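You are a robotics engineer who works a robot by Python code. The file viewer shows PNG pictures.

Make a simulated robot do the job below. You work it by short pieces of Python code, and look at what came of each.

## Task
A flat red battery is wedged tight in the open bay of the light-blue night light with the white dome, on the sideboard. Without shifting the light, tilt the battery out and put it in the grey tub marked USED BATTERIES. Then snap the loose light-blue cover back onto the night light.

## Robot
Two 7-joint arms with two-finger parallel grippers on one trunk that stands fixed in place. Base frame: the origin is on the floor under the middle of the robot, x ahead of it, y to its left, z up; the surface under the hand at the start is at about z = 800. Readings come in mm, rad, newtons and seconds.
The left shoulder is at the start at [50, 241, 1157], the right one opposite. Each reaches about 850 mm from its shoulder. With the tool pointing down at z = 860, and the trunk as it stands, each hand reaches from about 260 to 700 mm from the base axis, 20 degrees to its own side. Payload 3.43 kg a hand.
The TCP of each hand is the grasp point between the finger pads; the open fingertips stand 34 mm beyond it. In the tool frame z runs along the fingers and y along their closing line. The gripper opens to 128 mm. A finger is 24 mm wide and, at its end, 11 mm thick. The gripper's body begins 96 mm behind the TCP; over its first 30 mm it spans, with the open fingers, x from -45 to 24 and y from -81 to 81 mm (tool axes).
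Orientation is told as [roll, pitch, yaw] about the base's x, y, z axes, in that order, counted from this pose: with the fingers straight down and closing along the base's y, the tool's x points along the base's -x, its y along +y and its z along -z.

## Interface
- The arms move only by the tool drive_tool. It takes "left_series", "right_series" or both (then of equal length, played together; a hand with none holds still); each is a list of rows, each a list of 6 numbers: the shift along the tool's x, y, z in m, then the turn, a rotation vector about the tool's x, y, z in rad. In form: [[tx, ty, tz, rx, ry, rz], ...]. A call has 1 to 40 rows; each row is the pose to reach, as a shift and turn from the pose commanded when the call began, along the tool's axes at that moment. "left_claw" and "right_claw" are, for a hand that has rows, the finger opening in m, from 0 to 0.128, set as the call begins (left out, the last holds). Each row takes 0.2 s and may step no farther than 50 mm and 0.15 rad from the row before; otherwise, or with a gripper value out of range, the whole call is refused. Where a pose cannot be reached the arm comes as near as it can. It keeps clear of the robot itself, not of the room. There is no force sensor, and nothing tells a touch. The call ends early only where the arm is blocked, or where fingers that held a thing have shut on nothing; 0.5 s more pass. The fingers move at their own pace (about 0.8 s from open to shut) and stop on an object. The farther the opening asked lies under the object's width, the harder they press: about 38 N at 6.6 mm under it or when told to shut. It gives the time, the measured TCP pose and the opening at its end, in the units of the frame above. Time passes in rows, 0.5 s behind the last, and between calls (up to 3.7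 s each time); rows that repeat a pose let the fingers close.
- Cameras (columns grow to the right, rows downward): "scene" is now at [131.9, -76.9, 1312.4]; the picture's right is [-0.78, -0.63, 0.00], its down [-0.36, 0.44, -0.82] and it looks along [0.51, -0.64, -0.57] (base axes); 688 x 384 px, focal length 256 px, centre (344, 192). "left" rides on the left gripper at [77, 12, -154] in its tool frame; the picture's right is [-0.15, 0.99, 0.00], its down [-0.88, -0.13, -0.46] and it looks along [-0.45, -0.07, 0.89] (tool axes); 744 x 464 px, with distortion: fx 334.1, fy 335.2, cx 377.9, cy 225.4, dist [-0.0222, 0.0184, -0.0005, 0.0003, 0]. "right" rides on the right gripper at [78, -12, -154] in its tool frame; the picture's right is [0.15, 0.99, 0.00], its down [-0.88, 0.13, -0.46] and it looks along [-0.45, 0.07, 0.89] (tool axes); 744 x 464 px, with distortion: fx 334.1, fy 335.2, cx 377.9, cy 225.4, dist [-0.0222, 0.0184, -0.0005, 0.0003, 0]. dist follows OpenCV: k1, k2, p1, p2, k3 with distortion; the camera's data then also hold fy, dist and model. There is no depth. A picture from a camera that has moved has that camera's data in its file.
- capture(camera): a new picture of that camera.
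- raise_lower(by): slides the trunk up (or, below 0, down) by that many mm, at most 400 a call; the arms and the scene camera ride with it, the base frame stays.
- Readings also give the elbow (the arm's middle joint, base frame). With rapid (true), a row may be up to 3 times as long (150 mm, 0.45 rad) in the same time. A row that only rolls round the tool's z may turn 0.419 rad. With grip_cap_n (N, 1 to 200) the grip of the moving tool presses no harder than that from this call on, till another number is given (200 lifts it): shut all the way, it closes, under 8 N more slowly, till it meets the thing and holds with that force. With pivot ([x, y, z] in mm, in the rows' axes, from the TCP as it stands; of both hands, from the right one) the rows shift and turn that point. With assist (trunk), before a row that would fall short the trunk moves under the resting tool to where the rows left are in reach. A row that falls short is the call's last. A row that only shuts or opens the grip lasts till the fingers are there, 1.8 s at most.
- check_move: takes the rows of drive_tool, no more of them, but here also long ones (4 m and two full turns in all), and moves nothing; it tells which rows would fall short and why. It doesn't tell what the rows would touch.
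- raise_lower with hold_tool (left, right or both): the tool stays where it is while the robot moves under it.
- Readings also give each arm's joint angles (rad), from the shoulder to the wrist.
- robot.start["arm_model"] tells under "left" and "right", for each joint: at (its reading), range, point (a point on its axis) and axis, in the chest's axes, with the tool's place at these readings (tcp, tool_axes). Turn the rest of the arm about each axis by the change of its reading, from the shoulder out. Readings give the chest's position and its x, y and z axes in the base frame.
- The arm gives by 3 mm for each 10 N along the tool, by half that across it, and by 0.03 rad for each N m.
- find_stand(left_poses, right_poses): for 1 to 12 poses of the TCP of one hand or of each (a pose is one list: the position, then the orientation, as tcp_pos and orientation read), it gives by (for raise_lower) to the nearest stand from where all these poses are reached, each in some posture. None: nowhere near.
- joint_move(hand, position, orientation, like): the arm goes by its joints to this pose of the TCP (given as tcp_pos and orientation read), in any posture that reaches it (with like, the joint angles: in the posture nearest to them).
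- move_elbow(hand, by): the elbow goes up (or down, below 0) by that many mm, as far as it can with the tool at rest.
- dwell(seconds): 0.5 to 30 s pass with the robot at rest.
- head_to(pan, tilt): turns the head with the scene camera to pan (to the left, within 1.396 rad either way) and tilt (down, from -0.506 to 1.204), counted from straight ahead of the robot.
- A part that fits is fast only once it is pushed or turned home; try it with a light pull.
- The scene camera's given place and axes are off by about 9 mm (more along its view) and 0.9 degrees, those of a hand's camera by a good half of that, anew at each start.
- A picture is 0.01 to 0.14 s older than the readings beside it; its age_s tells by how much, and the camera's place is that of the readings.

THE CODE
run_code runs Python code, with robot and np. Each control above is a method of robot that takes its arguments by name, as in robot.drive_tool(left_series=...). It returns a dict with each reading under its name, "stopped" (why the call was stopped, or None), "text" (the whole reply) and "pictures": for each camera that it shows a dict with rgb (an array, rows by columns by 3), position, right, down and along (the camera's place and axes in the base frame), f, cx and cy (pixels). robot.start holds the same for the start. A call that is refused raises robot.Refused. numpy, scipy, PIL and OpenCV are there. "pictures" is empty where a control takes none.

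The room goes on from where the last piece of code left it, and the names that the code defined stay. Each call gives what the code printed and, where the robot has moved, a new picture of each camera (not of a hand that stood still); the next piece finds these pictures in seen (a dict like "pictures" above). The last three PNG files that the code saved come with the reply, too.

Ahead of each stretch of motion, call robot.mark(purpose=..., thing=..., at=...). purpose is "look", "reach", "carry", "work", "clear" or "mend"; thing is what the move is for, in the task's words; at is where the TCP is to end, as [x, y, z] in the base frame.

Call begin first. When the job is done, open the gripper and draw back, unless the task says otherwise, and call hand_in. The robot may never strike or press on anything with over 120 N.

Request:
begin()

```text
The code runs in /workdir/runs/start0.
t: 0.0
left_tcp_pos: [366.7, -61.9, 1197.8]
left_orientation: [-0.001, 0.0, 0.002]
left_width: 128.1
left_joint angles: [2.058, -0.052, -1.239, 1.241, -1.171, 1.983, -1.679]
left_elbow: [320.8, 206.8, 1306.1]
right_tcp_pos: [365.8, -427.8, 1122.7]
right_orientation: [0.0, -0.001, 0.001]
right_width: 128.2
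right_joint angles: [-0.059, 2.1, 0.311, 1.763, -1.004, 1.679, -2.819]
right_elbow: [78.3, -505.5, 1314.5]
trunk travel left (down, up): [-328.0, 73.0]
chest position: [0.2, -0.5, 1156.3]
chest axes: [[1.0, 0.0, 0.0], [0.0, 1.0, 0.0], [0.0, 0.0, 1.0]]
head pan, tilt: [-0.894, 0.606]
at 0 s; pictures: scene, right, left
```

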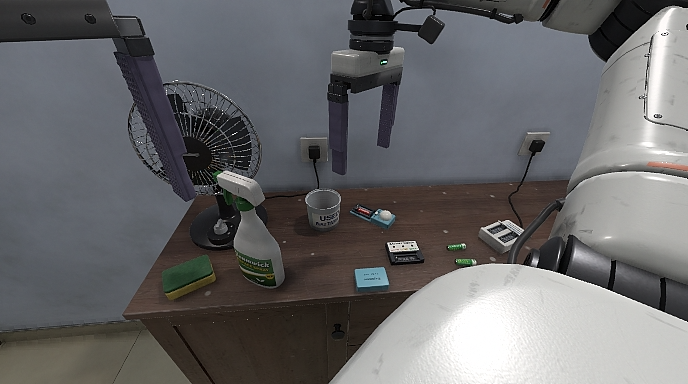

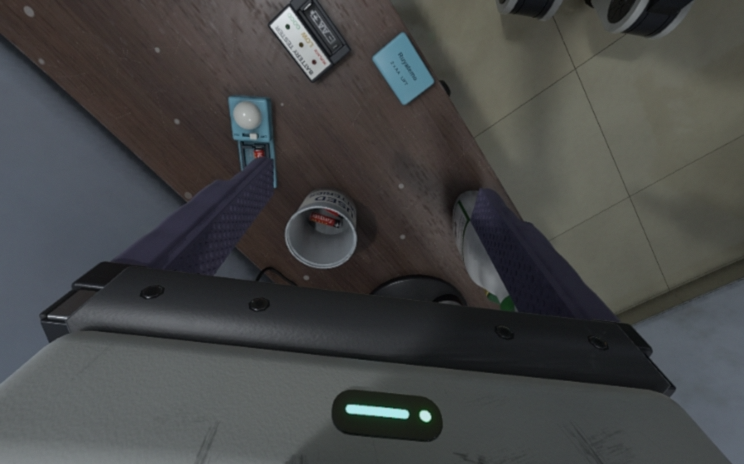

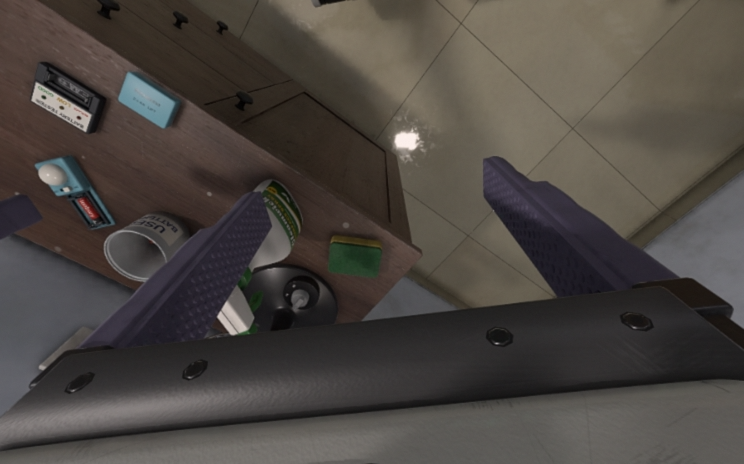

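```python
from PIL import Image
import cv2, json
s=robot.start
print(s.keys())
for k,v in s.items():
    if k not in('pictures',): print(k, v)
for c,p in s['pictures'].items():
    print(c,{k:v for k,v in p.items() if k!='rgb'})
def crop(p,box,sc,name):
    im=Image.fromarray(p['rgb'] if isinstance(p,dict) else p).crop(box)
    im=im.resize((im.width*sc,im.height*sc),Image.BICUBIC); im.save(name)
P=s['pictures']
crop(P['scene'],(290,170,450,310),6,'a.png')
crop(P['right'],(200,70,320,210),7,'b.png')
crop(P['left'],(15,50,205,290),4,'c.png')
```

```text
dict_keys(['stopped', 'text', 't', 'left_tcp_pos', 'left_orientation', 'left_width', 'left_joint angles', 'left_elbow', 'right_tcp_pos', 'right_orientation', 'right_width', 'right_joint angles', 'right_elbow', 'trunk travel left (down, up)', 'chest position', 'chest axes', 'head pan, tilt', 'pictures', 'arm_model'])
stopped None
text t: 0.0
left_tcp_pos: [366.7, -61.9, 1197.8]
left_orientation: [-0.001, 0.0, 0.002]
left_width: 128.1
left_joint angles: [2.058, -0.052, -1.239, 1.241, -1.171, 1.983, -1.679]
left_elbow: [320.8, 206.8, 1306.1]
right_tcp_pos: [365.8, -427.8, 1122.7]
right_orientation: [0.0, -0.001, 0.001]
right_width: 128.2
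right_joint angles: [-0.059, 2.1, 0.311, 1.763, -1.004, 1.679, -2.819]
right_elbow: [78.3, -505.5, 1314.5]
trunk travel left (down, up): [-328.0, 73.0]
chest position: [0.2, -0.5, 1156.3]
chest axes: [[1.0, 0.0, 0.0], [0.0, 1.0, 0.0], [0.0, 0.0, 1.0]]
head pan, tilt: [-0.894, 0.606]
t 0.0
left_tcp_pos [366.7, -61.9, 1197.8]
left_orientation [-0.001, 0.0, 0.002]
left_width 128.1
left_joint angles [2.058, -0.052, -1.239, 1.241, -1.171, 1.983, -1.679]
left_elbow [320.8, 206.8, 1306.1]
right_tcp_pos [365.8, -427.8, 1122.7]
right_orientation [0.0, -0.001, 0.001]
right_width 128.2
right_joint angles [-0.059, 2.1, 0.311, 1.763, -1.004, 1.679, -2.819]
right_elbow [78.3, -505.5, 1314.5]
trunk travel left (down, up) [-328.0, 73.0]
chest position [0.2, -0.5, 1156.3]
chest axes [[1.0, 0.0, 0.0], [0.0, 1.0, 0.0], [0.0, 0.0, 1.0]]
head pan, tilt [-0.894, 0.606]
arm_model {'left': {'at': [2.05809, -0.05236, -1.23936, 1.24093, -1.17042, 1.98322, -1.67918], 'range': [[-1.15192, 2.96706], [-0.40143, 2.56563], [-2.56563, 2.56563], [0.03491, 2.51327], [-2.86234, 2.86234], [-2.00713, 2.00713], [-3.00197, 3.00197]], 'point': [[50.0, 176.8, 0.0], [50.0, 241.2, 0.0], [132.1, 236.3, 43.5], [319.6, 206.0, 150.2], [347.2, 123.7, 195.9], [367.7, -62.0, 277.8], [367.7, -62.0, 222.8]], 'axis': [[0.0, -1.0, 0.0], [-0.4682, 0.0, 0.8836], [-0.8824, 0.0524, -0.4676], [0.4276, -0.325, -0.8435], [-0.1002, 0.9103, -0.4015], [0.994, 0.1093, -0.0003], [0.0002, 0.0007, 1.0]], 'slides': [False, False, False, False, False, False, False], 'tcp': [367.6, -62.1, 41.8], 'tool_axes': [[-1.0, -0.0012, 0.0002], [-0.0012, 1.0, -0.0007], [-0.0002, -0.0007, -1.0]]}, 'right': {'at': [-0.05864, 2.09893, 0.31032, 1.76208, -1.00426, 1.67866, -2.81958], 'range': [[-1.15192, 2.96706], [-0.40143, 2.56563], [-2.56563, 2.56563], [0.03491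, 2.51327], [-2.86234, 2.86234], [-2.00713, 2.00713], [-3.00197, 3.00197]], 'point': [[50.0, -176.7, 0.0], [50.0, -241.1, 0.0], [52.7, -321.5, 46.8], [78.5, -505.8, 160.1], [173.2, -491.9, 181.1], [365.6, -427.6, 203.2], [365.6, -427.6, 148.2]], 'axis': [[0.0, -1.0, 0.0], [-0.9983, 0.0, 0.0586], [0.0295, -0.8638, 0.503], [-0.2566, 0.4798, 0.839], [0.9428, 0.3153, 0.108], [-0.3172, 0.9484, 0.0003], [0.0003, 0.0004, -1.0]], 'slides': [False, False, False, False, False, False, False], 'tcp': [365.7, -427.5, -32.8], 'tool_axes': [[-1.0, -0.0007, -0.0003], [-0.0007, 1.0, 0.0004], [0.0003, 0.0004, -1.0]]}}
scene {'position': array([ 131.9,  -76.9, 1312.4]), 'right': array([-0.7797, -0.6261,  0.    ]), 'down': array([-0.3566,  0.444 , -0.822 ]), 'along': array([ 0.5147, -0.6409, -0.5695]), 'f': 255.9, 'cx': 344.0, 'cy': 192.0, 'age_s': 0.107}
right {'position': array([ 287.3, -439.3, 1278.2]), 'right': array([-0.1475,  0.989 ,  0.001 ]), 'down': array([0.8802, 0.1308, 0.4563]), 'along': array([ 0.4511,  0.0682, -0.8899]), 'f': 334.1, 'cx': 377.9, 'cy': 225.4, 'fy': 335.2, 'dist': array([-0.0222,  0.0184, -0.0005,  0.0003,  0.    ]), 'model': 'radial', 'age_s': 0.09}
left {'position': array([ 289.5,  -49.1, 1350.6]), 'right': array([ 1.443e-01,  9.895e-01, -2.000e-04]), 'down': array([ 0.88  , -0.1282,  0.4573]), 'along': array([ 0.4525, -0.0661, -0.8893]), 'f': 334.1, 'cx': 377.9, 'cy': 225.4, 'fy': 335.2, 'dist': array([-0.0222,  0.0184, -0.0005,  0.0003,  0.    ]), 'model': 'radial', 'age_s': 0.089}
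at 0 s; pictures: a.png, b.png, c.png
```

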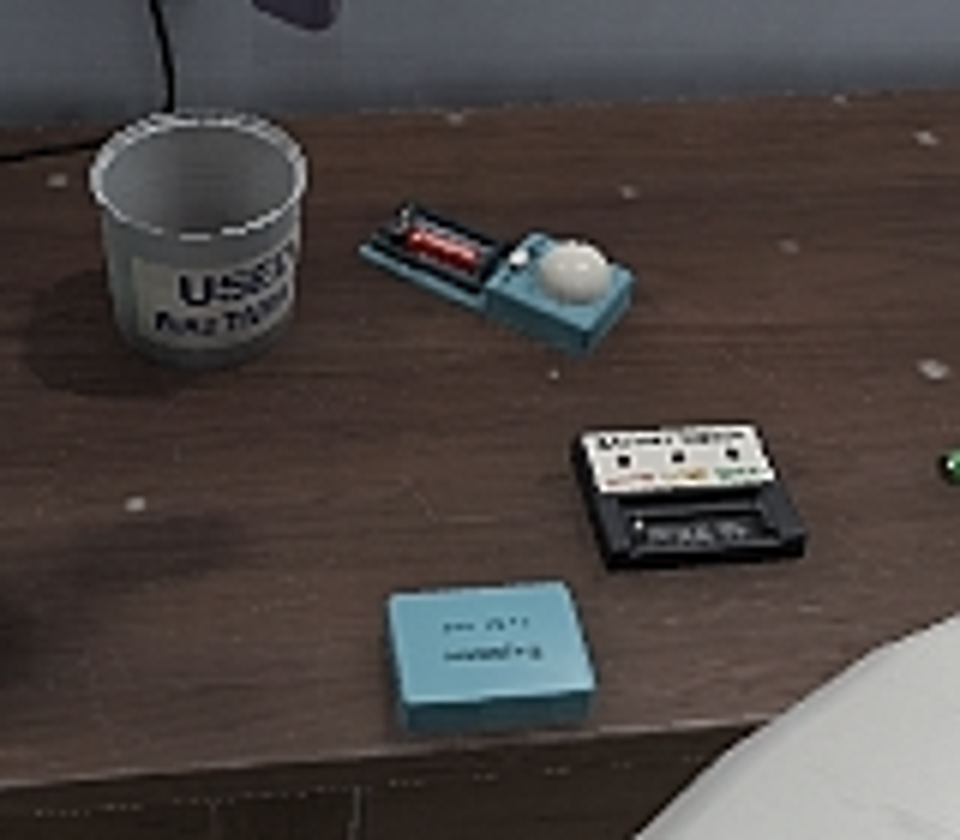

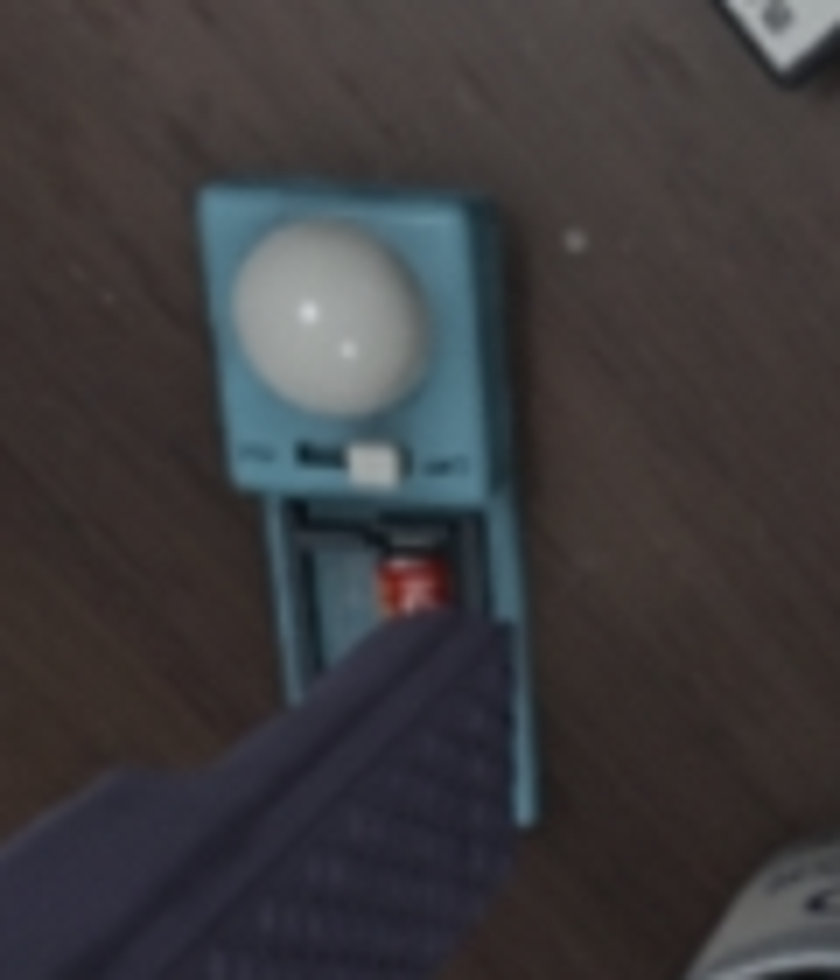

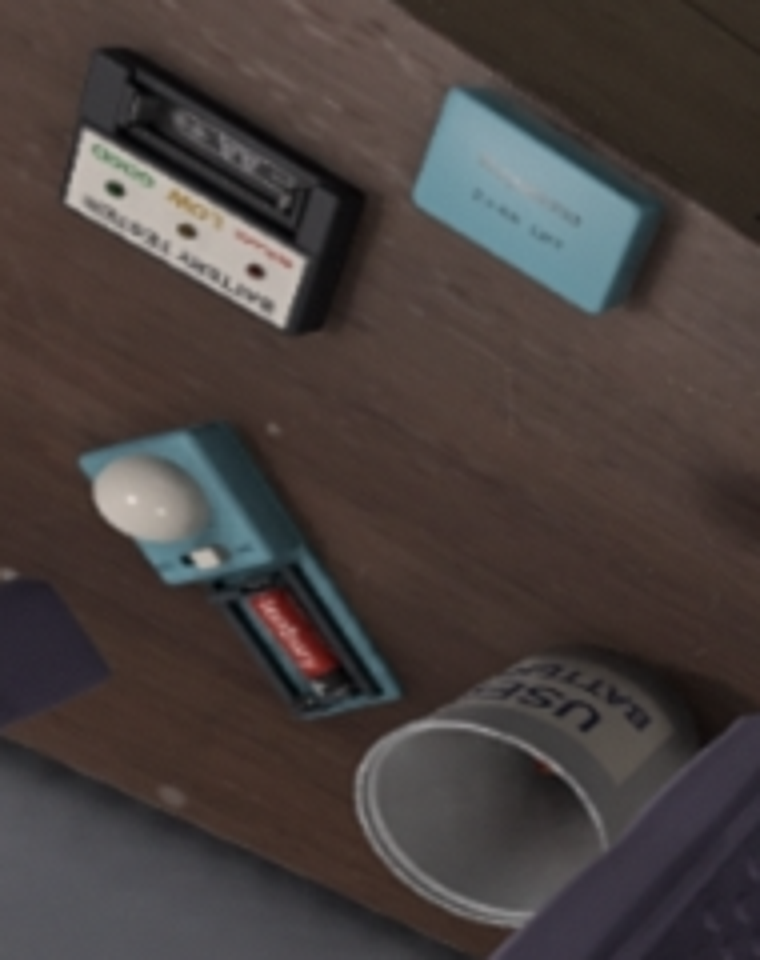

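```python
from scipy.spatial.transform import Rotation as Rot
from scipy.optimize import least_squares
np.set_printoptions(precision=3,suppress=True,linewidth=160)
def camR(p):
    R=np.array([p['right'],p['down'],p['along']],float).T
    u,_,vt=np.linalg.svd(R); return u@vt
def KD(p):
    K=np.array([[p['f'],0,p['cx']],[0,p.get('fy',p['f']),p['cy']],[0,0,1.]])
    return K,np.array(p.get('dist',np.zeros(5)),float)
def ray(p,uv):
    K,D=KD(p)
    n=cv2.undistortPoints(np.array([[uv]],float),K,D)[0,0]
    d=camR(p)@np.array([n[0],n[1],1.]); return np.array(p['position'],float),d/np.linalg.norm(d)
def onz(p,uv,z):
    o,d=ray(p,uv); return o+d*(z-o[2])/d[2]
def proj(p,X):
    K,D=KD(p); X=np.atleast_2d(np.array(X,float))
    Xc=(X-np.array(p['position']))@camR(p)
    return cv2.projectPoints(Xc,np.zeros(3),np.zeros(3),K,D)[0][:,0]
def tri(obs):
    A=np.zeros((3,3));b=np.zeros(3)
    for p,uv in obs:
        o,d=ray(p,uv);M=np.eye(3)-np.outer(d,d);A+=M;b+=M@o
    X=np.linalg.solve(A,b)
    return X,[np.round(proj(p,X)[0]-uv,1) for p,uv in obs]
S,Rr,L=P['scene'],P['right'],P['left']
def a(u,v): return (290+u/6-.5,170+v/6-.5)
def b(u,v): return (200+u/7-.5,70+v/7-.5)
def c(u,v): return (15+u/4-.5,50+v/4-.5)
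print('speck',tri([(S,a(554,375)),(Rr,b(575,241)),(L,c(273,429))]))
print('switch',tri([(S,a(518,257)),(Rr,b(372,466)),(L,c(205,558))]))
print('dome',tri([(S,a(575,270)),(Rr,b(330,318)),(L,c(150,499))]))
print('corner base far',tri([(S,a(361,247)),(Rr,b(535,826)),(L,c(400,697))]))
print('corner top near',tri([(S,a(587,330)),(Rr,b(467,205)),(L,c(190,432))]))
print('corner top near2',tri([(S,a(634,275)),(Rr,b(200,188)),(L,c(80,460))]))
crop(Rr,(260,0,460,130),5,'a.png')
crop(Rr,(270,170,380,280),7,'b.png')
crop(S,(100,60,600,384),2,'c.png')
```

```text
speck (array([ 369.358, -552.464,  814.273]), [array([2.7, 0.9]), array([2.5, 4.9]), array([-0.4,  1.2])])
switch (array([ 410.159, -581.161,  844.471]), [array([2.7, 1.1]), array([2.8, 5.5]), array([-1.,  1.])])
dome (array([ 383.833, -587.818,  845.667]), [array([2.4, 1.2]), array([2.8, 5.3]), array([-1.6,  1.1])])
corner base far (array([ 487.27 , -556.774,  823.735]), [array([2.1, 1.9]), array([1.9, 5.8]), array([-2.2,  0.5])])
corner top near (array([ 362.704, -566.339,  835.477]), [array([2.6, 1.1]), array([2.8, 5.4]), array([-1.1,  1.2])])
corner top near2 (array([ 366.283, -613.723,  836.365]), [array([2.2, 0.8]), array([2.7, 5.1]), array([-1.2,  0.6])])
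at 0 s; pictures: a.png, b.png, c.png
```

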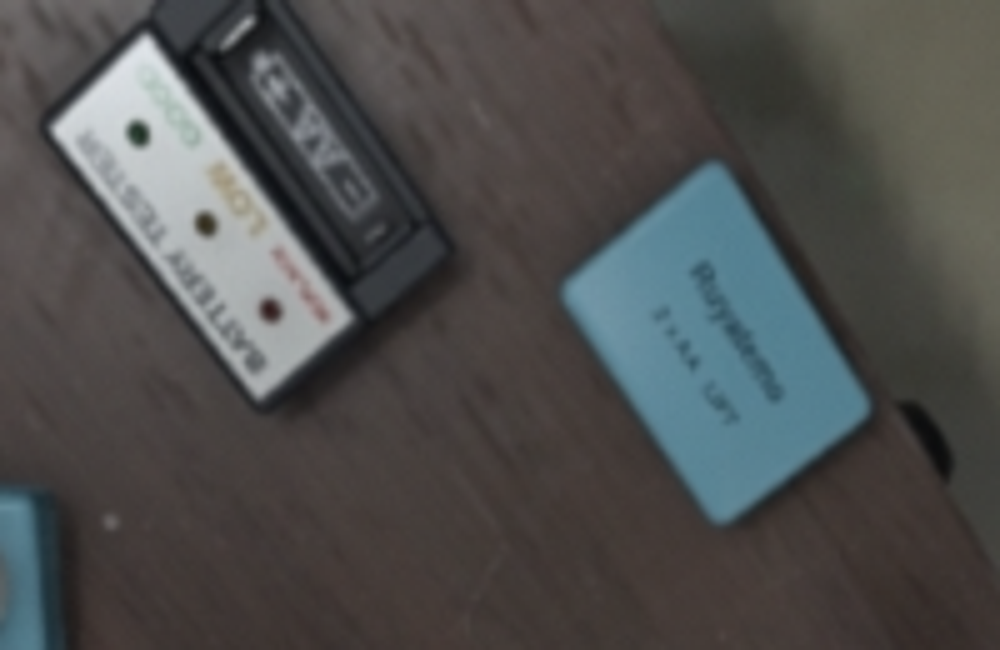

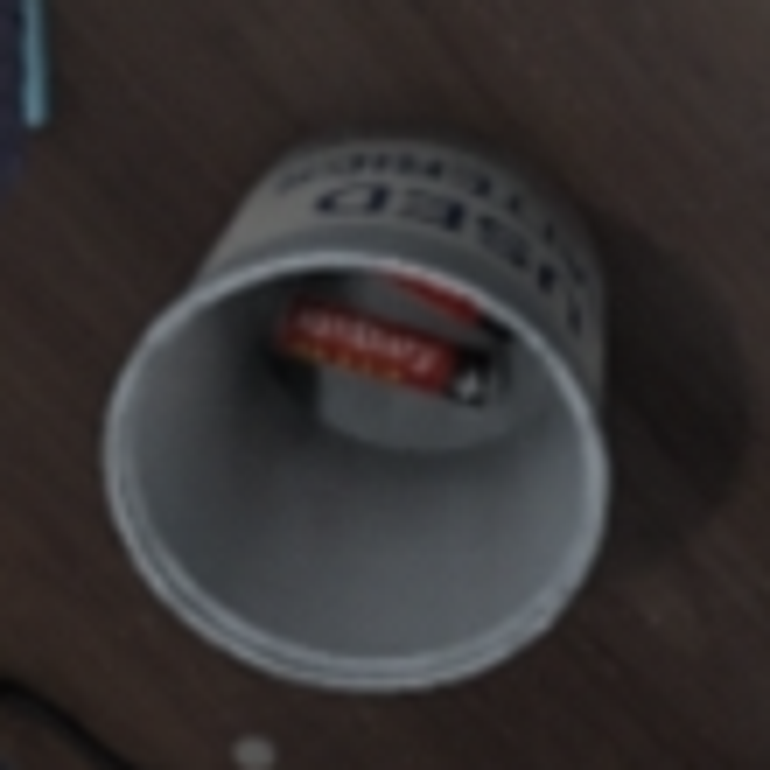

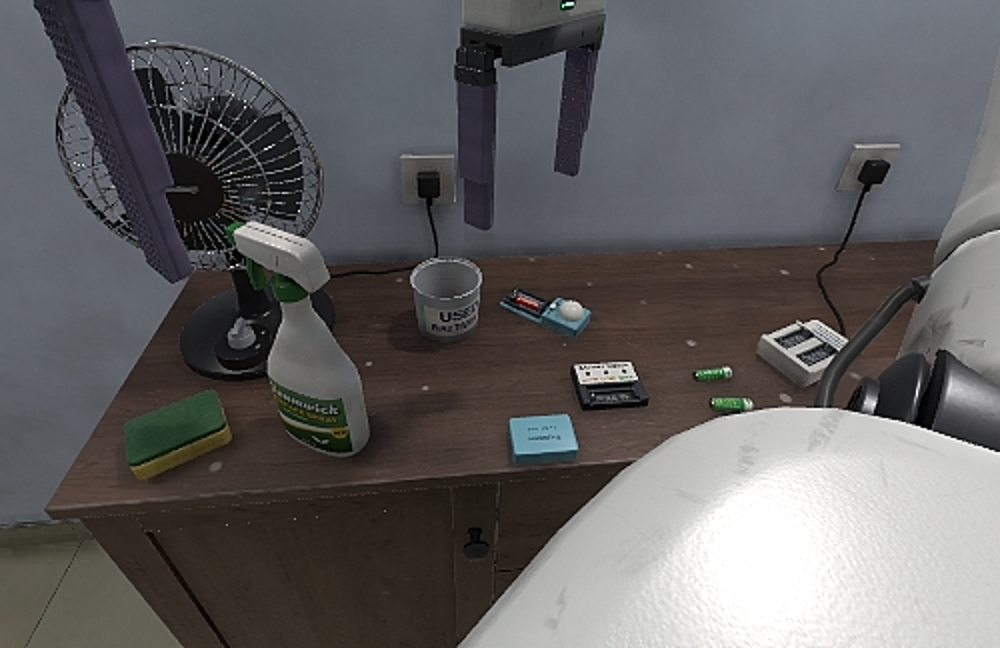

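```python
def adj(p,d):
    q=dict(p);R=camR(p)@Rot.from_rotvec(d[3:]).as_matrix()
    q['position']=np.array(p['position'])+camR(p)@d[:3];q['right'],q['down'],q['along']=R.T;return q
def r5(u,v): return (260+u/5-.5,v/5-.5)
pts={'speck':(a(554,375),b(575,241),c(273,429)),
'switch':(a(518,257),b(372,466),c(205,558)),
'cbf':(a(361,247),b(535,826),c(400,697)),
'ctn':(a(587,330),b(467,205),c(190,432)),
'ctn2':(a(634,275),b(200,188),c(80,460)),
'cov1':(a(566,581),r5(557,290),c(412,197)),
'cov2':(a(595,688),r5(718,155),c(452,86)),
'cov3':(a(399,703),r5(876,410),c(645,207)),
'cov4':(a(388,593),r5(718,530),c(598,314)),
'led1':(a(733,454),r5(138,133),c(115,188)),
'led3':(a(625,460),r5(271,310),c(256,270)),
'speck2':(a(135,504),(400.5,186),(208.5,193.5)),
}
names=list(pts)
X0=np.array([tri(list(zip((S,Rr,L),pts[n])))[0] for n in names])
def res(x):
    cs=[adj(p,x[6*i:6*i+6]) for i,p in enumerate((S,Rr,L))];X=x[18:].reshape(-1,3)
    r=[]
    for i,cc in enumerate(cs): r.append((proj(cc,X)-np.array([pts[n][i] for n in names])).ravel()/0.5)
    sg=np.array([5,5,7,.009,.009,.009]+[3,3,3,.005,.005,.005]*2)
    r.append(x[:18]/sg); r.append([(X[0,2]-800)/10,(X[0,2]-X[-1,2])/.3])
    return np.concatenate(r)
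o=least_squares(res,np.r_[np.zeros(18),X0.ravel()],x_scale='jac')
print(o.cost,o.x[:18].reshape(3,6))
for n,X in zip(names,o.x[18:].reshape(-1,3)): print(n,X)
Sa,Ra,La=[adj(p,o.x[6*i:6*i+6]) for i,p in enumerate((S,Rr,L))]
zt=o.x[20]
print('back edge',onz(Sa,a(310,120),zt),onz(Sa,a(940,92),zt))
print('front edge',onz(Sa,a(20,785),zt),onz(Sa,a(740,722),zt))
print('tub rim c',tri([(Sa,a(199,176)),(Ra,(270+357/7-.5,170+472/7-.5)),(La,c(487,822))]))
print('spray top',tri([(Sa,(238,178)),(La,(236,310))]))
```

```text
16.32341460332792 [[ 6.467  7.983 -3.484 -0.008  0.001 -0.016]
 [ 1.041  3.278 -4.547 -0.003 -0.    -0.001]
 [-1.003  0.903  4.064  0.     0.003  0.006]]
speck [ 369.929 -560.77   796.184]
switch [ 412.745 -592.032  824.761]
cbf [ 492.336 -565.39   803.878]
ctn [ 363.493 -576.476  815.388]
ctn2 [ 367.866 -626.83   814.805]
cov1 [ 293.981 -446.014  812.872]
cov2 [ 259.617 -411.264  813.83 ]
cov3 [ 309.915 -359.922  813.972]
cov4 [ 344.696 -395.359  813.451]
led1 [ 275.266 -551.882  812.983]
led3 [ 309.423 -517.318  813.347]
speck2 [ 464.446 -376.323  796.205]
back edge [ 593.315 -647.765  796.184] [ 320.219 -919.015  796.184]
front edge [ 403.285 -255.594  796.184] [ 214.696 -445.574  796.184]
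tub rim c (array([ 522.122, -482.454,  883.862]), [array([ 0.3, -0.1]), array([0.1, 0.4]), array([ 0.5, -0.1])])
spray top (array([ 532.429, -261.301, 1046.005]), [array([-2.8,  3. ]), array([-6.6,  2.4])])
at 0 s; pictures: none, as the robot has not moved
```

```python
R0=np.diag([-1.,1,-1])
def rpy2R(r): return Rot.from_euler('xyz',r).as_matrix()@R0
def R2rpy(R): return Rot.from_matrix(R@R0.T).as_euler('xyz')
cmd={'p':np.array(s['right_tcp_pos'],float),'R':rpy2R(s['right_orientation'])}
log=[]; shots=[]
def rows_of(poses):
    return [list(cmd['R'].T@(p-cmd['p'])/1000)+list(Rot.from_matrix(cmd['R'].T@R).as_rotvec()) for p,R in poses]
def line(p1,R1,n,p0=None,Rs=None,ease=True):
    p0=cmd['p'] if p0 is None else np.array(p0,float); Rs=cmd['R'] if Rs is None else Rs
    p1=np.array(p1,float); rv=Rot.from_matrix(Rs.T@R1).as_rotvec(); out=[]
    for i in range(1,n+1):
        t=i/n
        if ease: t=0.5*t+0.5*(3*t*t-2*t**3)
        out.append((p0+(p1-p0)*t,Rs@Rot.from_rotvec(rv*t).as_matrix()))
    return out
def go(poses,claw=None,**kw):
    a_=dict(right_series=[[float(x) for x in r] for r in rows_of(poses)],**kw)
    if claw is not None: a_['right_claw']=claw/1000
    r=robot.drive_tool(**a_)
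    cmd['p'],cmd['R']=poses[-1][0].copy(),poses[-1][1].copy()
    log.append((cmd['p'].copy(),cmd['R'].copy(),r))
    print('stopped',r['stopped'],'t',r['t'],'cmd',cmd['p'],R2rpy(cmd['R']),'meas',r['right_tcp_pos'],r['right_orientation'],'w',r['right_width'],'q',r['right_joint angles'],'chest',r['chest position'])
    if r['stopped']: print(r['text'])
    return r
def chk(poses): print(robot.check_move(right_series=[[float(x) for x in r] for r in rows_of(poses)])['text'])
Rg=rpy2R([0,0,0.085])
path=line([452,-584,900],Rg,9)
chk(path)
chk([(np.array([455,-584,840.]),Rg),(np.array([440,-584,850.]),rpy2R([0,-0.45,0.085]))])
chk([(np.array([455,-584,840.]),Rg),(np.array([470,-584,850.]),rpy2R([0,0.45,0.085]))])
robot.mark(purpose='reach',thing='flat red battery',at=[452,-584,900])
r=go(path,claw=44)
print(r['text'], r['pictures'].keys())
```

```text
right hand would fall short: row 5, 6, 7, 8, 9 (row 5: joint 7 at its end (1 is at the shoulder); short by 15.0 mm and 0.0 rad; another posture of the arm reaches the last pose; with assist the robot looks for a place from which the rows are in reach)
right hand would fall short: row 1, 2 (row 1: joint 1, 7 at its end (1 is at the shoulder); short by 152.0 mm and 0.035 rad; another posture of the arm reaches the last pose; with assist the robot looks for a place from which the rows are in reach)
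right hand would fall short: row 1, 2 (row 1: joint 1, 7 at its end (1 is at the shoulder); short by 152.0 mm and 0.035 rad; no clear posture reaches the last pose from here; it does with the tool turned by [-0.157, -0.192, 0.087] rad about the base axes; with assist the robot looks for a place from which the rows are in reach)
stopped None t 1.8 cmd [ 452. -584.  900.] [0.    0.    0.085] meas [409.2, -510.0, 1008.1] [0.002, -0.003, 0.044] w 44.3 q [-0.763, 1.77, 0.902, 1.588, -1.422, 1.693, -3.011] chest [0.1, -0.4, 1156.4]
t: 1.8
left_tcp_pos: [366.6, -61.8, 1197.9]
left_orientation: [-0.002, 0.0, 0.002]
left_width: 128.1
left_joint angles: [2.058, -0.052, -1.239, 1.241, -1.171, 1.983, -1.679]
left_elbow: [320.8, 206.8, 1306.1]
right_tcp_pos: [409.2, -510.0, 1008.1]
right_orientation: [0.002, -0.003, 0.044]
right_width: 44.3
right_joint angles: [-0.763, 1.77, 0.902, 1.588, -1.422, 1.693, -3.011]
right_elbow: [112.4, -542.7, 1205.5]
right hand out of reach, approached as far as the arm can: row 5 (row 5: joint 7 at its end (1 is at the shoulder); short by 15.0 mm and 0.0 rad)
right joints allow a turn about the tool's z of: [5.934, 0.0]
trunk travel left (down, up): [-328.0, 73.0]
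chest position: [0.1, -0.4, 1156.4]
chest axes: [[1.0, -0.0001, 0.0001], [0.0001, 1.0, -0.0002], [-0.0001, 0.0002, 1.0]]
head pan, tilt: [-0.894, 0.606] dict_keys([])
at 2 s; pictures: scene, right
```

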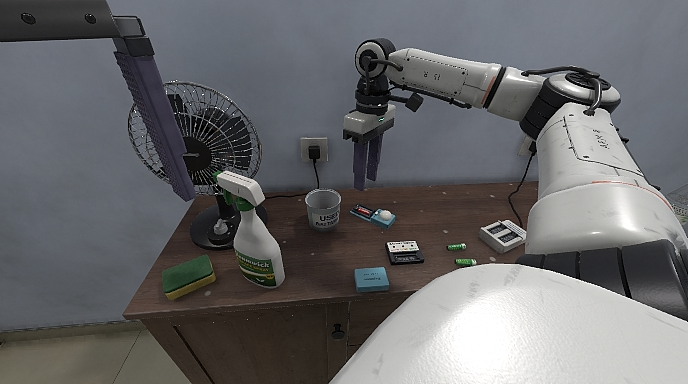

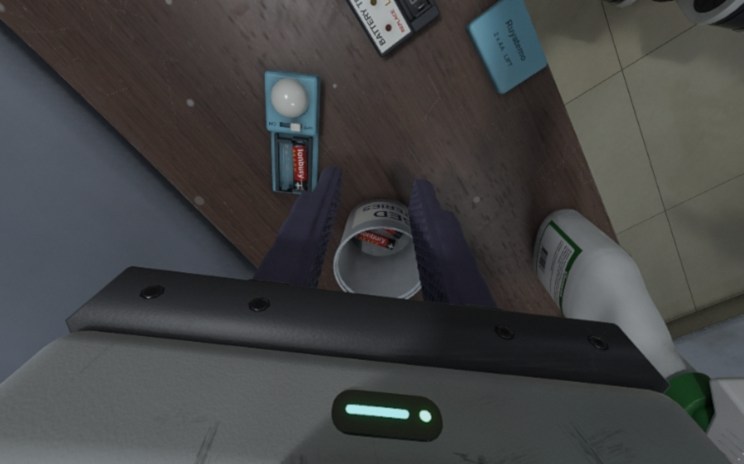

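```python
def snap(cam='right',n=8):
    ims=[];
    for i in range(n):
        q=robot.capture(camera=cam); p=q['pictures'][cam]; ims.append(p['rgb'].astype(float))
    p=dict(p); p['avg']=np.mean(ims,0); p['rgb']=np.clip(p['avg'],0,255).round().astype(np.uint8); p['read']={k:v for k,v in q.items() if k!='pictures'}
    p['noise']=np.std(ims,0).mean()
    return p
def zoom(p,box,sc,name,gamma=0.7,pts=None,lines=None):
    im=p.get('avg',p['rgb']).astype(np.float32)[box[1]:box[3],box[0]:box[2]]
    im=cv2.resize(im,None,fx=sc,fy=sc,interpolation=cv2.INTER_CUBIC)
    im=(255*(np.clip(im,0,255)/255)**gamma).astype(np.uint8).copy()
    f=lambda uv:tuple(int(round(x*16)) for x in ((uv[0]-box[0]+.5)*sc-.5,(uv[1]-box[1]+.5)*sc-.5))
    if pts is not None:
        for uv in proj(p,pts): cv2.circle(im,f(uv),48,(255,255,0),1,cv2.LINE_AA,4)
    if lines is not None:
        for ln in lines:
            uv=proj(p,ln)
            for i in range(len(uv)-1): cv2.line(im,f(uv[i]),f(uv[i+1]),(255,255,0),1,cv2.LINE_AA,4)
    Image.fromarray(im).save(name)
    return lambda u,v:(box[0]+(u+.5)/sc-.5,box[1]+(v+.5)/sc-.5)
H1=snap(); print(H1['noise'],H1['read']['text'])
z1=zoom(H1,(250,60,340,205),7,'a.png')
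S1=snap('scene')
zs=zoom(S1,(342,195,402,235),16,'b.png')
AM=s['arm_model']['right']
def fk(q,chest=np.array([0.1,-.4,1156.4]),allp=False):
    R=np.eye(3);t=np.zeros(3);ps=[]
    for i in range(7):
        ax=np.array(AM['axis'][i]);ax=ax/np.linalg.norm(ax);pt=np.array(AM['point'][i])
        ps.append(R@pt+t+chest)
        Ri=Rot.from_rotvec(ax*(q[i]-AM['at'][i])).as_matrix()
        t=t+R@(pt-Ri@pt);R=R@Ri
    p=R@np.array(AM['tcp'])+t+chest;Rt=R@np.array(AM['tool_axes']).T
    return (p,Rt,ps) if allp else (p,Rt)
lo,hi=np.array(AM['range']).T
def ik(p,R,q0,chest=np.array([0.1,-.4,1156.4]),w=0.5,m=0.05):
    def f(q):
        pp,RR=fk(q,chest); return np.r_[pp-p,300*Rot.from_matrix(R.T@RR).as_rotvec(),w*(q-q0)]
    o=least_squares(f,np.clip(q0,lo+m+1e-3,hi-m-1e-3),bounds=(lo+m,hi-m)); return o.x,np.linalg.norm(o.fun[:6])
qn=np.array(r['right_joint angles']);print(fk(qn))
rng=np.random.default_rng(0)
for yaw in (0.085,0.085-np.pi):
    print('yaw',yaw); sols=[]
    for k in range(25):
        q,e=ik(np.array([455,-582,840.]),rpy2R([0,0,yaw]),rng.uniform(lo,hi) if k else qn)
        if e<1: sols.append(q)
    for q in sorted(sols,key=lambda q:(q[5]>0,q[0])): print(q,fk(q,allp=True)[2][3])
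```

```text
2.5696354461638418 taken
(array([ 408.953, -509.628, 1007.708]), array([[-0.999, -0.044,  0.003],
       [-0.044,  0.999,  0.002],
       [-0.003,  0.002, -1.   ]]))
yaw 0.085
[ 0.616  0.819  0.049  1.141  0.641 -1.895 -0.446] [ 188.346 -468.565  995.651]
[ 0.622  0.766  0.129  1.141  0.541 -1.926 -0.495] [ 195.489 -458.235  987.883]
[ 0.638  0.7    0.225  1.141  0.413 -1.957 -0.56 ] [ 205.33  -444.671  979.948]
[ 0.649  1.001 -0.27   1.141  0.966 -1.759 -0.311] [ 169.291 -499.603 1031.152]
[ 0.667  1.032 -0.338  1.141  1.02  -1.731 -0.292] [ 166.948 -504.15  1038.618]
[ 0.848  1.168 -0.753  1.141  1.276 -1.582 -0.225] [ 160.488 -521.258 1078.544]
[ 1.593  0.164  1.89   1.141 -1.73  -1.288 -1.364] [ 352.897 -310.968 1156.758]
[ 1.968  0.431  2.516  1.141 -2.593 -0.903 -1.078] [ 311.728 -381.543 1248.336]
[-1.102  2.061  0.461  1.141 -1.03   1.074  2.853] [ 195.333 -510.868 1209.868]
[ 0.615  0.866 -0.026  1.14  -2.414  1.864  2.735] [ 182.635 -477.257 1003.549]
[ 0.639  0.699  0.226  1.14  -2.731  1.957  2.581] [ 205.529 -444.458  979.877]
[1.246 0.142 1.384 1.14  1.961 1.64  1.819] [ 339.517 -304.753 1062.868]
[1.282 0.136 1.436 1.14  1.904 1.605 1.806] [ 342.69  -303.176 1072.147]
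[1.964 0.426 2.509 1.141 0.561 0.906 2.058] [ 312.572 -380.408 1247.648]
[1.967 0.43  2.516 1.141 0.549 0.903 2.064] [ 311.8   -381.467 1248.245]
[ 1.967  1.135 -2.516  1.141 -1.144  1.132  2.887] [ 186.965 -517.566 1196.016]
[ 1.967  1.135 -2.516  1.141 -1.145  1.132  2.887] [ 186.956 -517.571 1196.017]
yaw -3.056592653589793
[-1.102  2.061  0.461  1.14   2.111 -1.074  2.853] [ 195.355 -510.853 1209.881]
[-1.016  2.38  -0.135  1.14   2.812 -0.862  2.538] [ 249.711 -457.315 1256.847]
[-1.016  2.38  -0.135  1.14   2.812 -0.862  2.538] [ 249.71  -457.313 1256.856]
[-1.01   2.346 -0.084  1.14   2.73  -0.875  2.581] [ 243.481 -464.095 1254.206]
[-1.007  2.295 -0.004  1.14   2.61  -0.899  2.642] [ 234.274 -473.85  1249.157]
[ 0.639  0.7    0.225  1.14   0.412 -1.957  2.581] [ 205.417 -444.603  979.945]
[ 0.947  1.201 -0.924  1.14   1.354 -1.532  2.929] [ 160.299 -524.718 1091.935]
[ 1.212  0.149  1.333  1.141 -1.125 -1.673  1.833] [ 336.094 -306.679 1054.075]
[ 1.464  0.135  1.7    1.141 -1.522 -1.422  1.77 ] [ 352.607 -302.929 1121.361]
[-1.102  2.061  0.46   1.14  -1.029  1.074 -0.289] [ 195.457 -510.79  1209.925]
[-1.102  2.061  0.46   1.141 -1.03   1.074 -0.289] [ 195.425 -510.81  1209.911]
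[-1.102  2.061  0.46   1.14  -1.029  1.074 -0.289] [ 195.451 -510.793 1209.923]
[ 0.615  0.842  0.012  1.14  -2.457  1.88  -0.426] [ 185.524 -472.921  999.509]
[ 1.205  1.243 -1.324  1.141 -1.634  1.432 -0.198] [ 162.243 -528.757 1118.717]
[ 1.235  0.144  1.368  1.14   1.978  1.65  -1.318] [ 338.483 -305.31  1060.094]
[ 1.512  0.143  1.77   1.14   1.545  1.373 -1.371] [ 353.377 -305.135 1134.37 ]
[ 1.749  1.214 -2.13   1.141 -1.342  1.244 -0.214] [ 174.305 -526.026 1167.889]
[ 1.805  0.273  2.22   1.14   1.004  1.062 -1.271] [ 339.114 -340.586 1212.665]
[ 1.806  0.275  2.224  1.14   1.     1.06  -1.269] [ 338.901 -340.943 1213.123]
[ 1.967  0.43   2.516  1.14   0.549  0.904 -1.078] [ 311.84  -381.413 1248.214]
at 2 s; pictures: a.png, b.png
```

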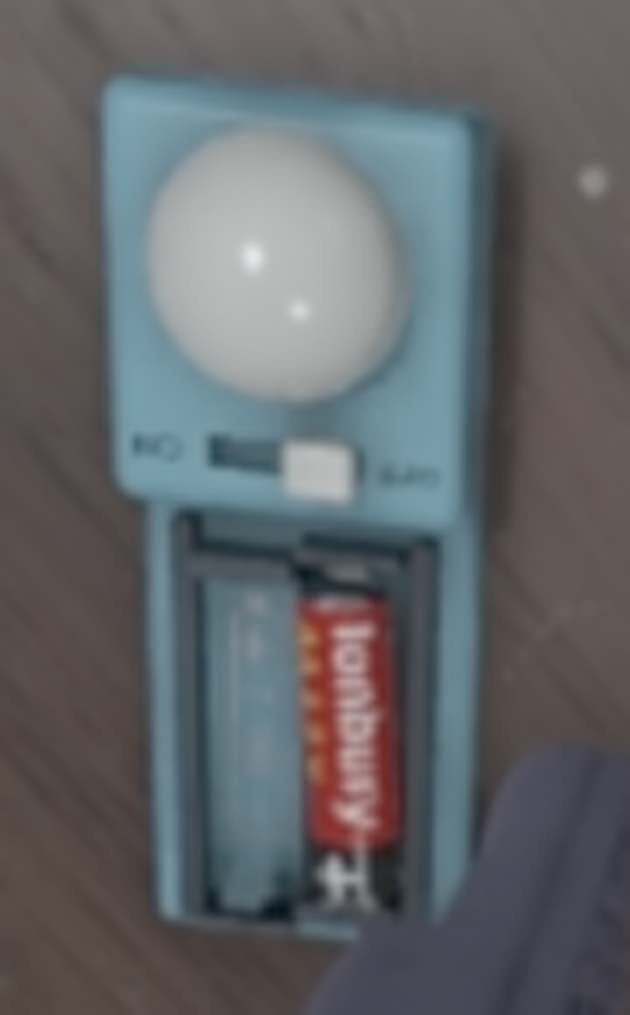

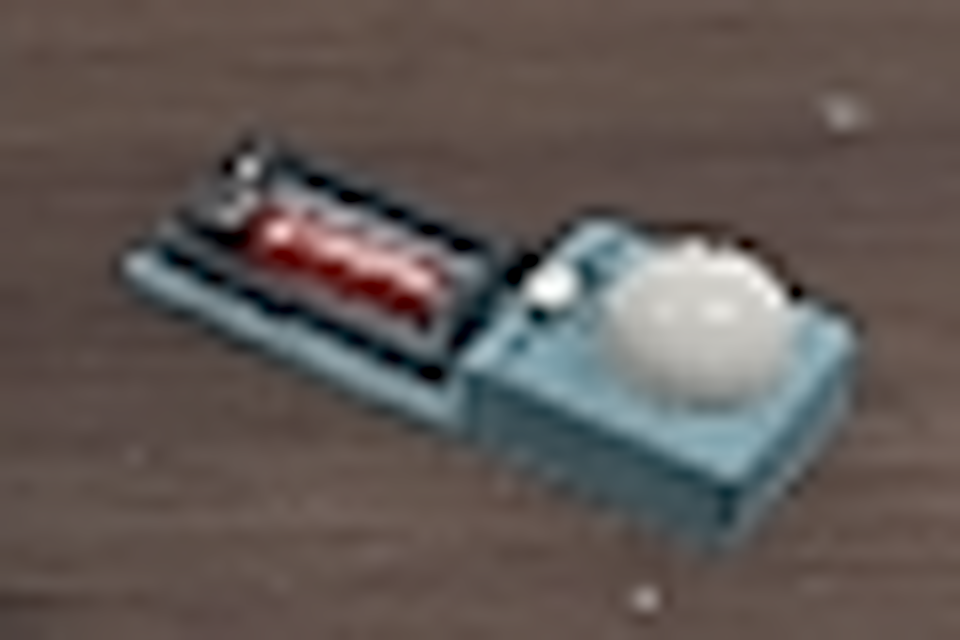

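```python
YL=0.085
def Rdev(tilt,yaw=None):
    yaw=YL if yaw is None else yaw
    return Rot.from_euler('z',yaw).as_matrix()@Rot.from_euler('y',tilt).as_matrix()@rpy2R([0,0,-np.pi])
piv=np.array([428,-585,810.])
def tp(t): return piv+Rot.from_euler('y',t).as_matrix()@np.array([27,2,30.])
plan=[('hover',[455,-582,900],Rdev(0)),('grasp',tp(0),Rdev(0)),('grasp+',tp(0),Rdev(0.15)),('tilt',tp(-.45),Rdev(-.45)),('tub',[522,-482,935],Rdev(0,0.4)),('cover',[302,-403,835],Rdev(0,0.795)),('place',[455,-593,842],Rdev(0))]
for dz in (0,-60,-120,-180):
    ch=np.array([0.1,-.4,1156.4+dz]);q=qn.copy();q[6]=0;print('dz',dz)
    for n,p,R in plan:
        q,e=ik(np.array(p,float),R,q,ch,m=0.1);print(' ',n,q,round(e,1),fk(q,ch,True)[2][3])
print(robot.find_stand(right_poses=[list(map(float,p))+list(map(float,R2rpy(R))) for n,p,R in plan])['text'])
print('fan base',onz(Sa,(228,226),800),onz(La,(280,300),800))
chk([(cmd['p'],cmd['R'])])
```

```text
dz 0
  hover [-1.052  1.953  0.715  1.178 -1.248  1.312 -0.219] 0.0 [ 168.579 -524.247 1206.671]
  grasp [-1.052  2.126  0.305  1.136 -0.894  1.016 -0.34 ] 0.0 [ 205.846 -501.831 1223.344]
  grasp+ [-1.052  2.357  0.     1.084 -0.541  1.027 -0.466] 15.5 [ 250.467 -460.629 1247.757]
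  tilt [-0.473  2.03  -0.364  1.556 -0.584  0.386 -0.652] 0.0 [ 126.382 -522.621 1264.394]
  tub [-0.891  2.466  0.166  1.176 -0.621  1.094 -0.537] 0.0 [ 252.254 -432.887 1294.296]
  cover [-0.557  2.466 -0.327  2.205 -1.184  0.368 -0.306] 0.0 [ 191.888 -440.522 1348.226]
  place [-1.028  2.234  0.092  1.094 -0.635  0.954 -0.478] 0.0 [ 224.989 -484.777 1238.503]
dz -60
  hover [-1.005  1.925  0.881  1.171 -1.339  1.505 -0.204] 0.0 [ 159.858 -526.949 1151.012]
  grasp [-1.052  1.954  0.713  1.174 -1.246  1.311 -0.223] 0.0 [ 168.839 -524.118 1146.785]
  grasp+ [-1.052  2.193  0.412  0.991 -0.937  1.33  -0.341] 0.0 [ 221.671 -488.82  1173.255]
  tilt [-0.86   1.44   0.84   1.598 -1.582  1.105 -0.174] 0.0 [  39.285 -550.803 1069.473]
  tub [-1.052  2.18   0.934  1.142 -1.226  1.516 -0.322] 0.0 [ 221.574 -486.473 1180.635]
  cover [-1.052  1.462  0.987  2.246 -1.655  1.552 -0.212] 0.0 [  40.741 -551.497 1078.372]
  place [-1.052  1.964  0.698  1.131 -1.223  1.313 -0.262] 0.0 [ 171.131 -522.949 1147.864]
dz -120
  hover [-0.905  1.96   0.913  1.118 -1.345  1.648 -0.22 ] 0.0 [ 161.66  -522.335 1108.487]
  grasp [-1.008  1.925  0.884  1.167 -1.34   1.506 -0.208] 0.0 [ 160.039 -526.928 1090.758]
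  grasp+ [-1.052  2.089  0.768  0.985 -1.214  1.58  -0.278] 0.0 [ 201.193 -503.835 1106.127]
  tilt [-0.875  1.456  1.031  1.602 -1.571  1.28  -0.158] 0.0 [  42.45  -551.438 1016.639]
  tub [-1.038  2.2    1.099  1.061 -1.292  1.694 -0.337] 0.0 [ 224.398 -481.583 1128.549]
  cover [-1.013  1.477  1.171  2.243 -1.512  1.724 -0.202] 0.0 [  45.092 -551.88  1024.14 ]
  place [-1.052  1.922  0.946  1.122 -1.359  1.527 -0.241] 0.0 [ 161.866 -526.95  1086.77 ]
dz -180
  hover [-0.832  2.029  0.945  1.015 -1.34   1.777 -0.258] 0.0 [ 170.126 -512.332 1069.966]
  grasp [-0.909  1.96   0.918  1.114 -1.347  1.649 -0.224] 0.0 [ 161.904 -522.339 1048.094]
  grasp+ [-1.007  2.1    0.905  0.927 -1.297  1.749 -0.292] 0.0 [ 200.53  -501.134 1056.848]
  tilt [-0.812  1.503  1.132  1.566 -1.554  1.444 -0.148] 0.0 [  53.877 -552.034  968.322]
  tub [-0.996  2.272  1.182  0.921 -1.32   1.839 -0.387] 0.0 [ 233.903 -466.426 1086.563]
  cover [-0.914  1.53   1.28   2.195 -1.371  1.88  -0.176] 0.0 [  58.86  -552.038  975.953]
  place [-1.052  1.939  1.145  1.066 -1.443  1.713 -0.252] 0.0 [ 165.849 -524.177 1033.028]
by: 0.0
fan base [ 719.661 -290.984  800.   ] [ 712.144 -316.885  800.   ]
every row is in reach
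at 2 s; pictures: scene
```

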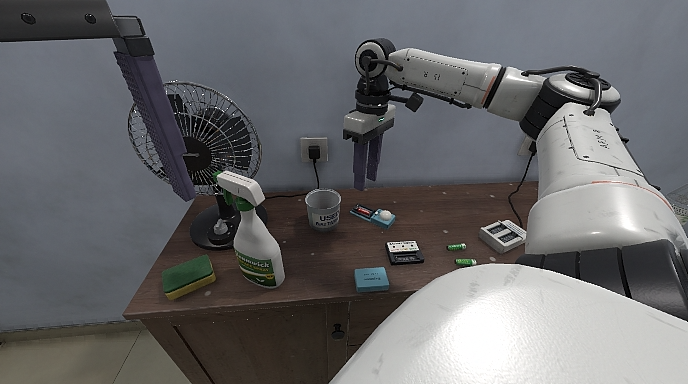

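```python
robot.mark(purpose='reach',thing='flat red battery',at=[457,-584,892])
r=robot.raise_lower(by=-90); print(r['text'])
ch=np.array(r['chest position']); q=qn.copy(); q[6]=-0.2
ph=np.array([457,-584,892.]); q,e=ik(ph,Rdev(0),q,ch,m=0.1); print(q,e,R2rpy(Rdev(0)))
if not r['stopped']:
    r=robot.joint_move(hand='right',position=list(map(float,ph)),orientation=list(map(float,R2rpy(Rdev(0)))),like=list(map(float,q)))
    print(r['text']); cmd['p']=ph.copy(); cmd['R']=Rdev(0); log.append((ph.copy(),Rdev(0),r))
    H2=snap(); S2=snap('scene')
    z2=zoom(H2,(300,100,460,300),5,'a.png')
```

```text
t: 3.5
left_tcp_pos: [367.4, -63.1, 1109.0]
left_orientation: [-0.002, 0.0, 0.002]
left_width: 128.1
left_joint angles: [2.058, -0.052, -1.239, 1.239, -1.171, 1.984, -1.681]
left_elbow: [321.7, 206.1, 1217.1]
right_tcp_pos: [410.3, -509.5, 918.6]
right_orientation: [0.001, -0.002, 0.044]
right_width: 44.3
right_joint angles: [-0.77, 1.773, 0.909, 1.585, -1.422, 1.693, -3.011]
right_elbow: [112.9, -544.3, 1115.1]
trunk travel left (down, up): [-238.0, 163.0]
chest position: [0.1, 0.5, 1066.4]
chest axes: [[1.0, 0.0, 0.0001], [0.0, 1.0, -0.0001], [-0.0001, 0.0001, 1.0]]
head pan, tilt: [-0.894, 0.606]
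[-0.971  1.944  0.888  1.134 -1.334  1.555 -0.222] 0.0014707249648034766 [ 0.     0.    -3.057]
t: 7.0
left_tcp_pos: [367.7, -63.2, 1108.5]
left_orientation: [-0.001, 0.0, 0.002]
left_width: 128.1
left_joint angles: [2.059, -0.052, -1.239, 1.239, -1.171, 1.984, -1.681]
left_elbow: [321.7, 206.1, 1217.1]
right_tcp_pos: [457.1, -584.6, 890.4]
right_orientation: [-0.004, 0.002, -3.059]
right_width: 44.3
right_joint angles: [-0.92, 1.963, 0.792, 1.127, -1.283, 1.527, -0.232]
right_elbow: [165.9, -522.3, 1134.2]
trunk travel left (down, up): [-238.0, 163.0]
chest position: [0.2, 0.4, 1065.9]
chest axes: [[1.0, 0.0, -0.0001], [0.0, 1.0, 0.0], [0.0001, 0.0, 1.0]]
head pan, tilt: [-0.894, 0.606]
at 7 s; pictures: scene, right, left, a.png
```

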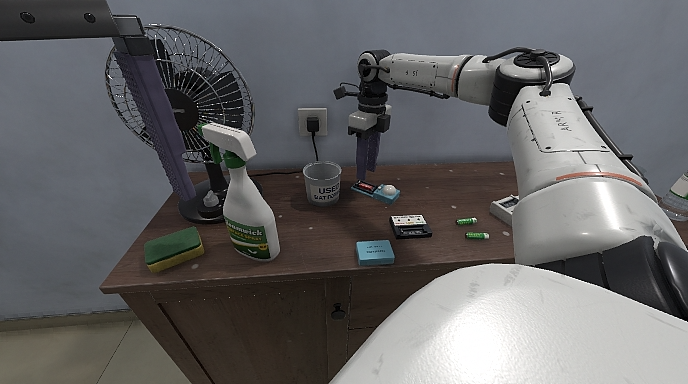

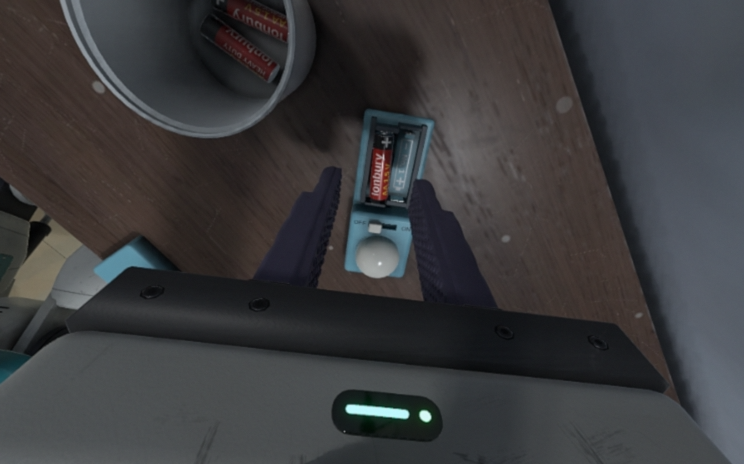

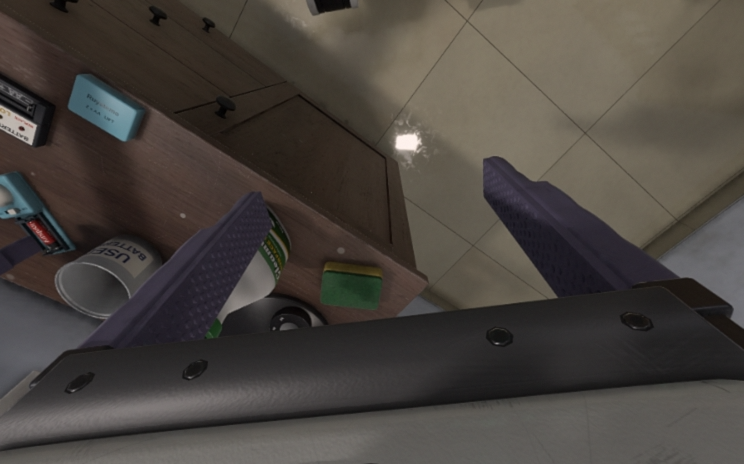

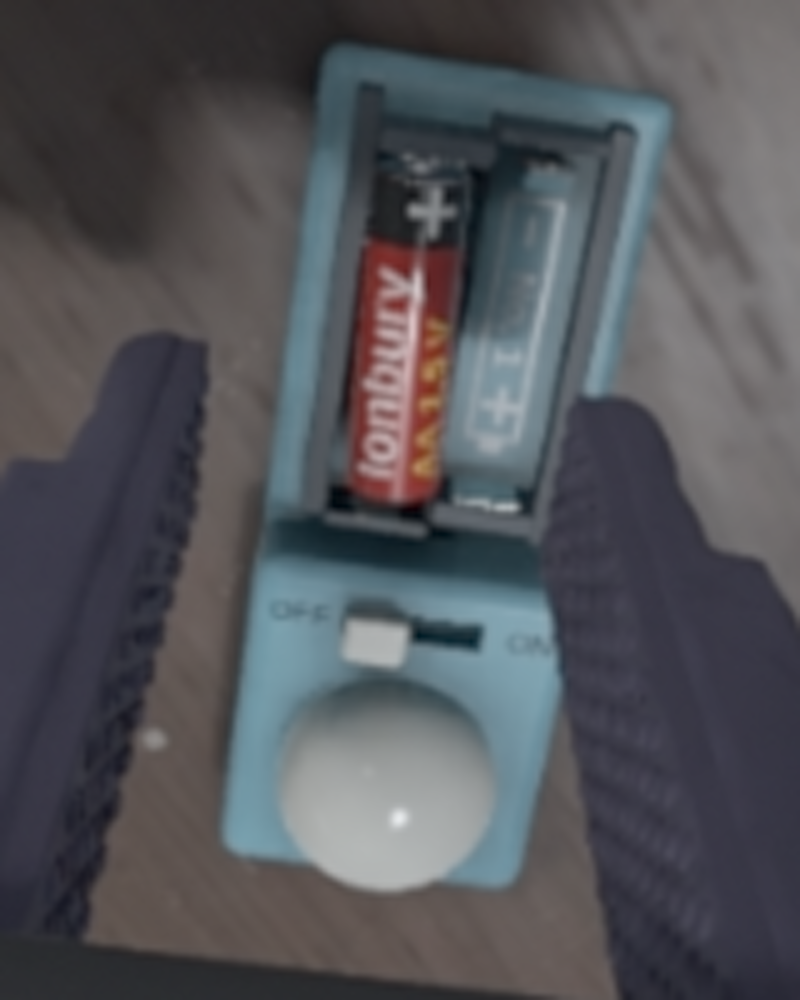

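```python
L2=snap('left')
def centroid(p,uv,rad):
    im=p.get('avg',p['rgb']).astype(float).mean(2); u,v=uv
    for it in range(4):
        R_=int(rad*1.6+3);x0,y0=int(round(u)),int(round(v))
        if x0-R_<0 or y0-R_<0 or x0+R_>=im.shape[1] or y0+R_>=im.shape[0]: return None
        w=im[y0-R_:y0+R_+1,x0-R_:x0+R_+1];yy,xx=np.mgrid[y0-R_:y0+R_+1,x0-R_:x0+R_+1]
        d=np.hypot(xx-u,yy-v);bg=np.median(w[(d>rad+1)]);pk=w[d<=rad+1].max()
        ww=np.clip((w-bg)/(pk-bg+1e-6)-.35,0,.4)*(d<=rad+1.5)
        if ww.sum()==0:return None
        u,v=(ww*xx).sum()/ww.sum(),(ww*yy).sum()/ww.sum()
    return np.array([u,v]),pk-bg
views={'R0':(Rr,'r'),'H1':(H1,'r'),'H2':(H2,'r'),'S1':(S1,'s'),'S2':(S2,'s'),'L0':(L,'l'),'L2':(L2,'l')}
off={'s':o.x[0:6].copy(),'r':o.x[6:12].copy(),'l':o.x[12:18].copy()}
for nm,uv in [('H2',(98,87)),('H2',(564,104)),('H2',(505,239)),('H2',(330,248)),('H2',(638,315)),('H1',(190,103)),('H1',(199,201)),('H1',(335,85.5)),('R0',(177,121)),('R0',(157,50)),('R0',(187,196)),('R0',(400,186)),('R0',(403,237)),('R0',(306,278)),('R0',(28,12))]:
    p=views[nm][0];cc=centroid(p,uv,4); print(nm,uv,cc,onz(adj(p,off['r']),uv,797))
z2=zoom(H2,(345,100,441,220),10,'a.png')
zoom(H1,(0,0,744,330),2,'b.png')
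zoom(S2,(300,140,480,280),6,'c.png')
```

```text
H2 (98, 87) (array([98.14 , 86.845]), np.float64(47.5625)) [ 466.155 -378.233  797.   ]
H2 (564, 104) (array([563.902, 104.002]), np.float64(15.979166666666671)) [ 531.531 -707.176  797.   ]
H2 (505, 239) (array([505.472, 238.204]), np.float64(40.89583333333333)) [ 417.065 -709.82   797.   ]
H2 (330, 248) (array([330.374, 247.411]), np.float64(51.666666666666664)) [ 372.6   -561.877  797.   ]
H2 (638, 315) (array([638.309, 314.868]), np.float64(43.708333333333336)) [ 366.558 -873.38   797.   ]
H1 (190, 103) (array([189.795, 102.241]), np.float64(50.4375)) [ 415.485 -710.945  797.   ]
H1 (199, 201) (array([198.823, 200.19 ]), np.float64(27.72916666666667)) [ 529.221 -707.453  797.   ]
H1 (335, 85.5) (array([334.27 ,  85.432]), np.float64(44.5625)) [ 369.683 -562.255  797.   ]
R0 (177, 121) (array([176.442, 121.047]), np.float64(50.33333333333333)) [ 414.625 -707.642  797.   ]
R0 (157, 50) (array([156.864,  49.445]), np.float64(47.33333333333333)) [ 326.917 -722.088  797.   ]
R0 (187, 196) (array([188.066, 195.305]), np.float64(27.66666666666667)) [ 530.004 -706.229  797.   ]
R0 (400, 186) (array([400.736, 185.634]), np.float64(41.666666666666664)) [ 464.01  -377.063  797.   ]
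R0 (403, 237) (array([402.246, 236.45 ]), np.float64(42.666666666666664)) [ 551.945 -356.029  797.   ]
R0 (306, 278) (array([305.878, 277.282]), np.float64(47.333333333333336)) [ 660.109 -512.18   797.   ]
R0 (28, 12) (array([28.607, 11.163]), np.float64(49.66666666666667)) [ 310.195 -869.104  797.   ]
at 7 s; pictures: a.png, b.png, c.png
```

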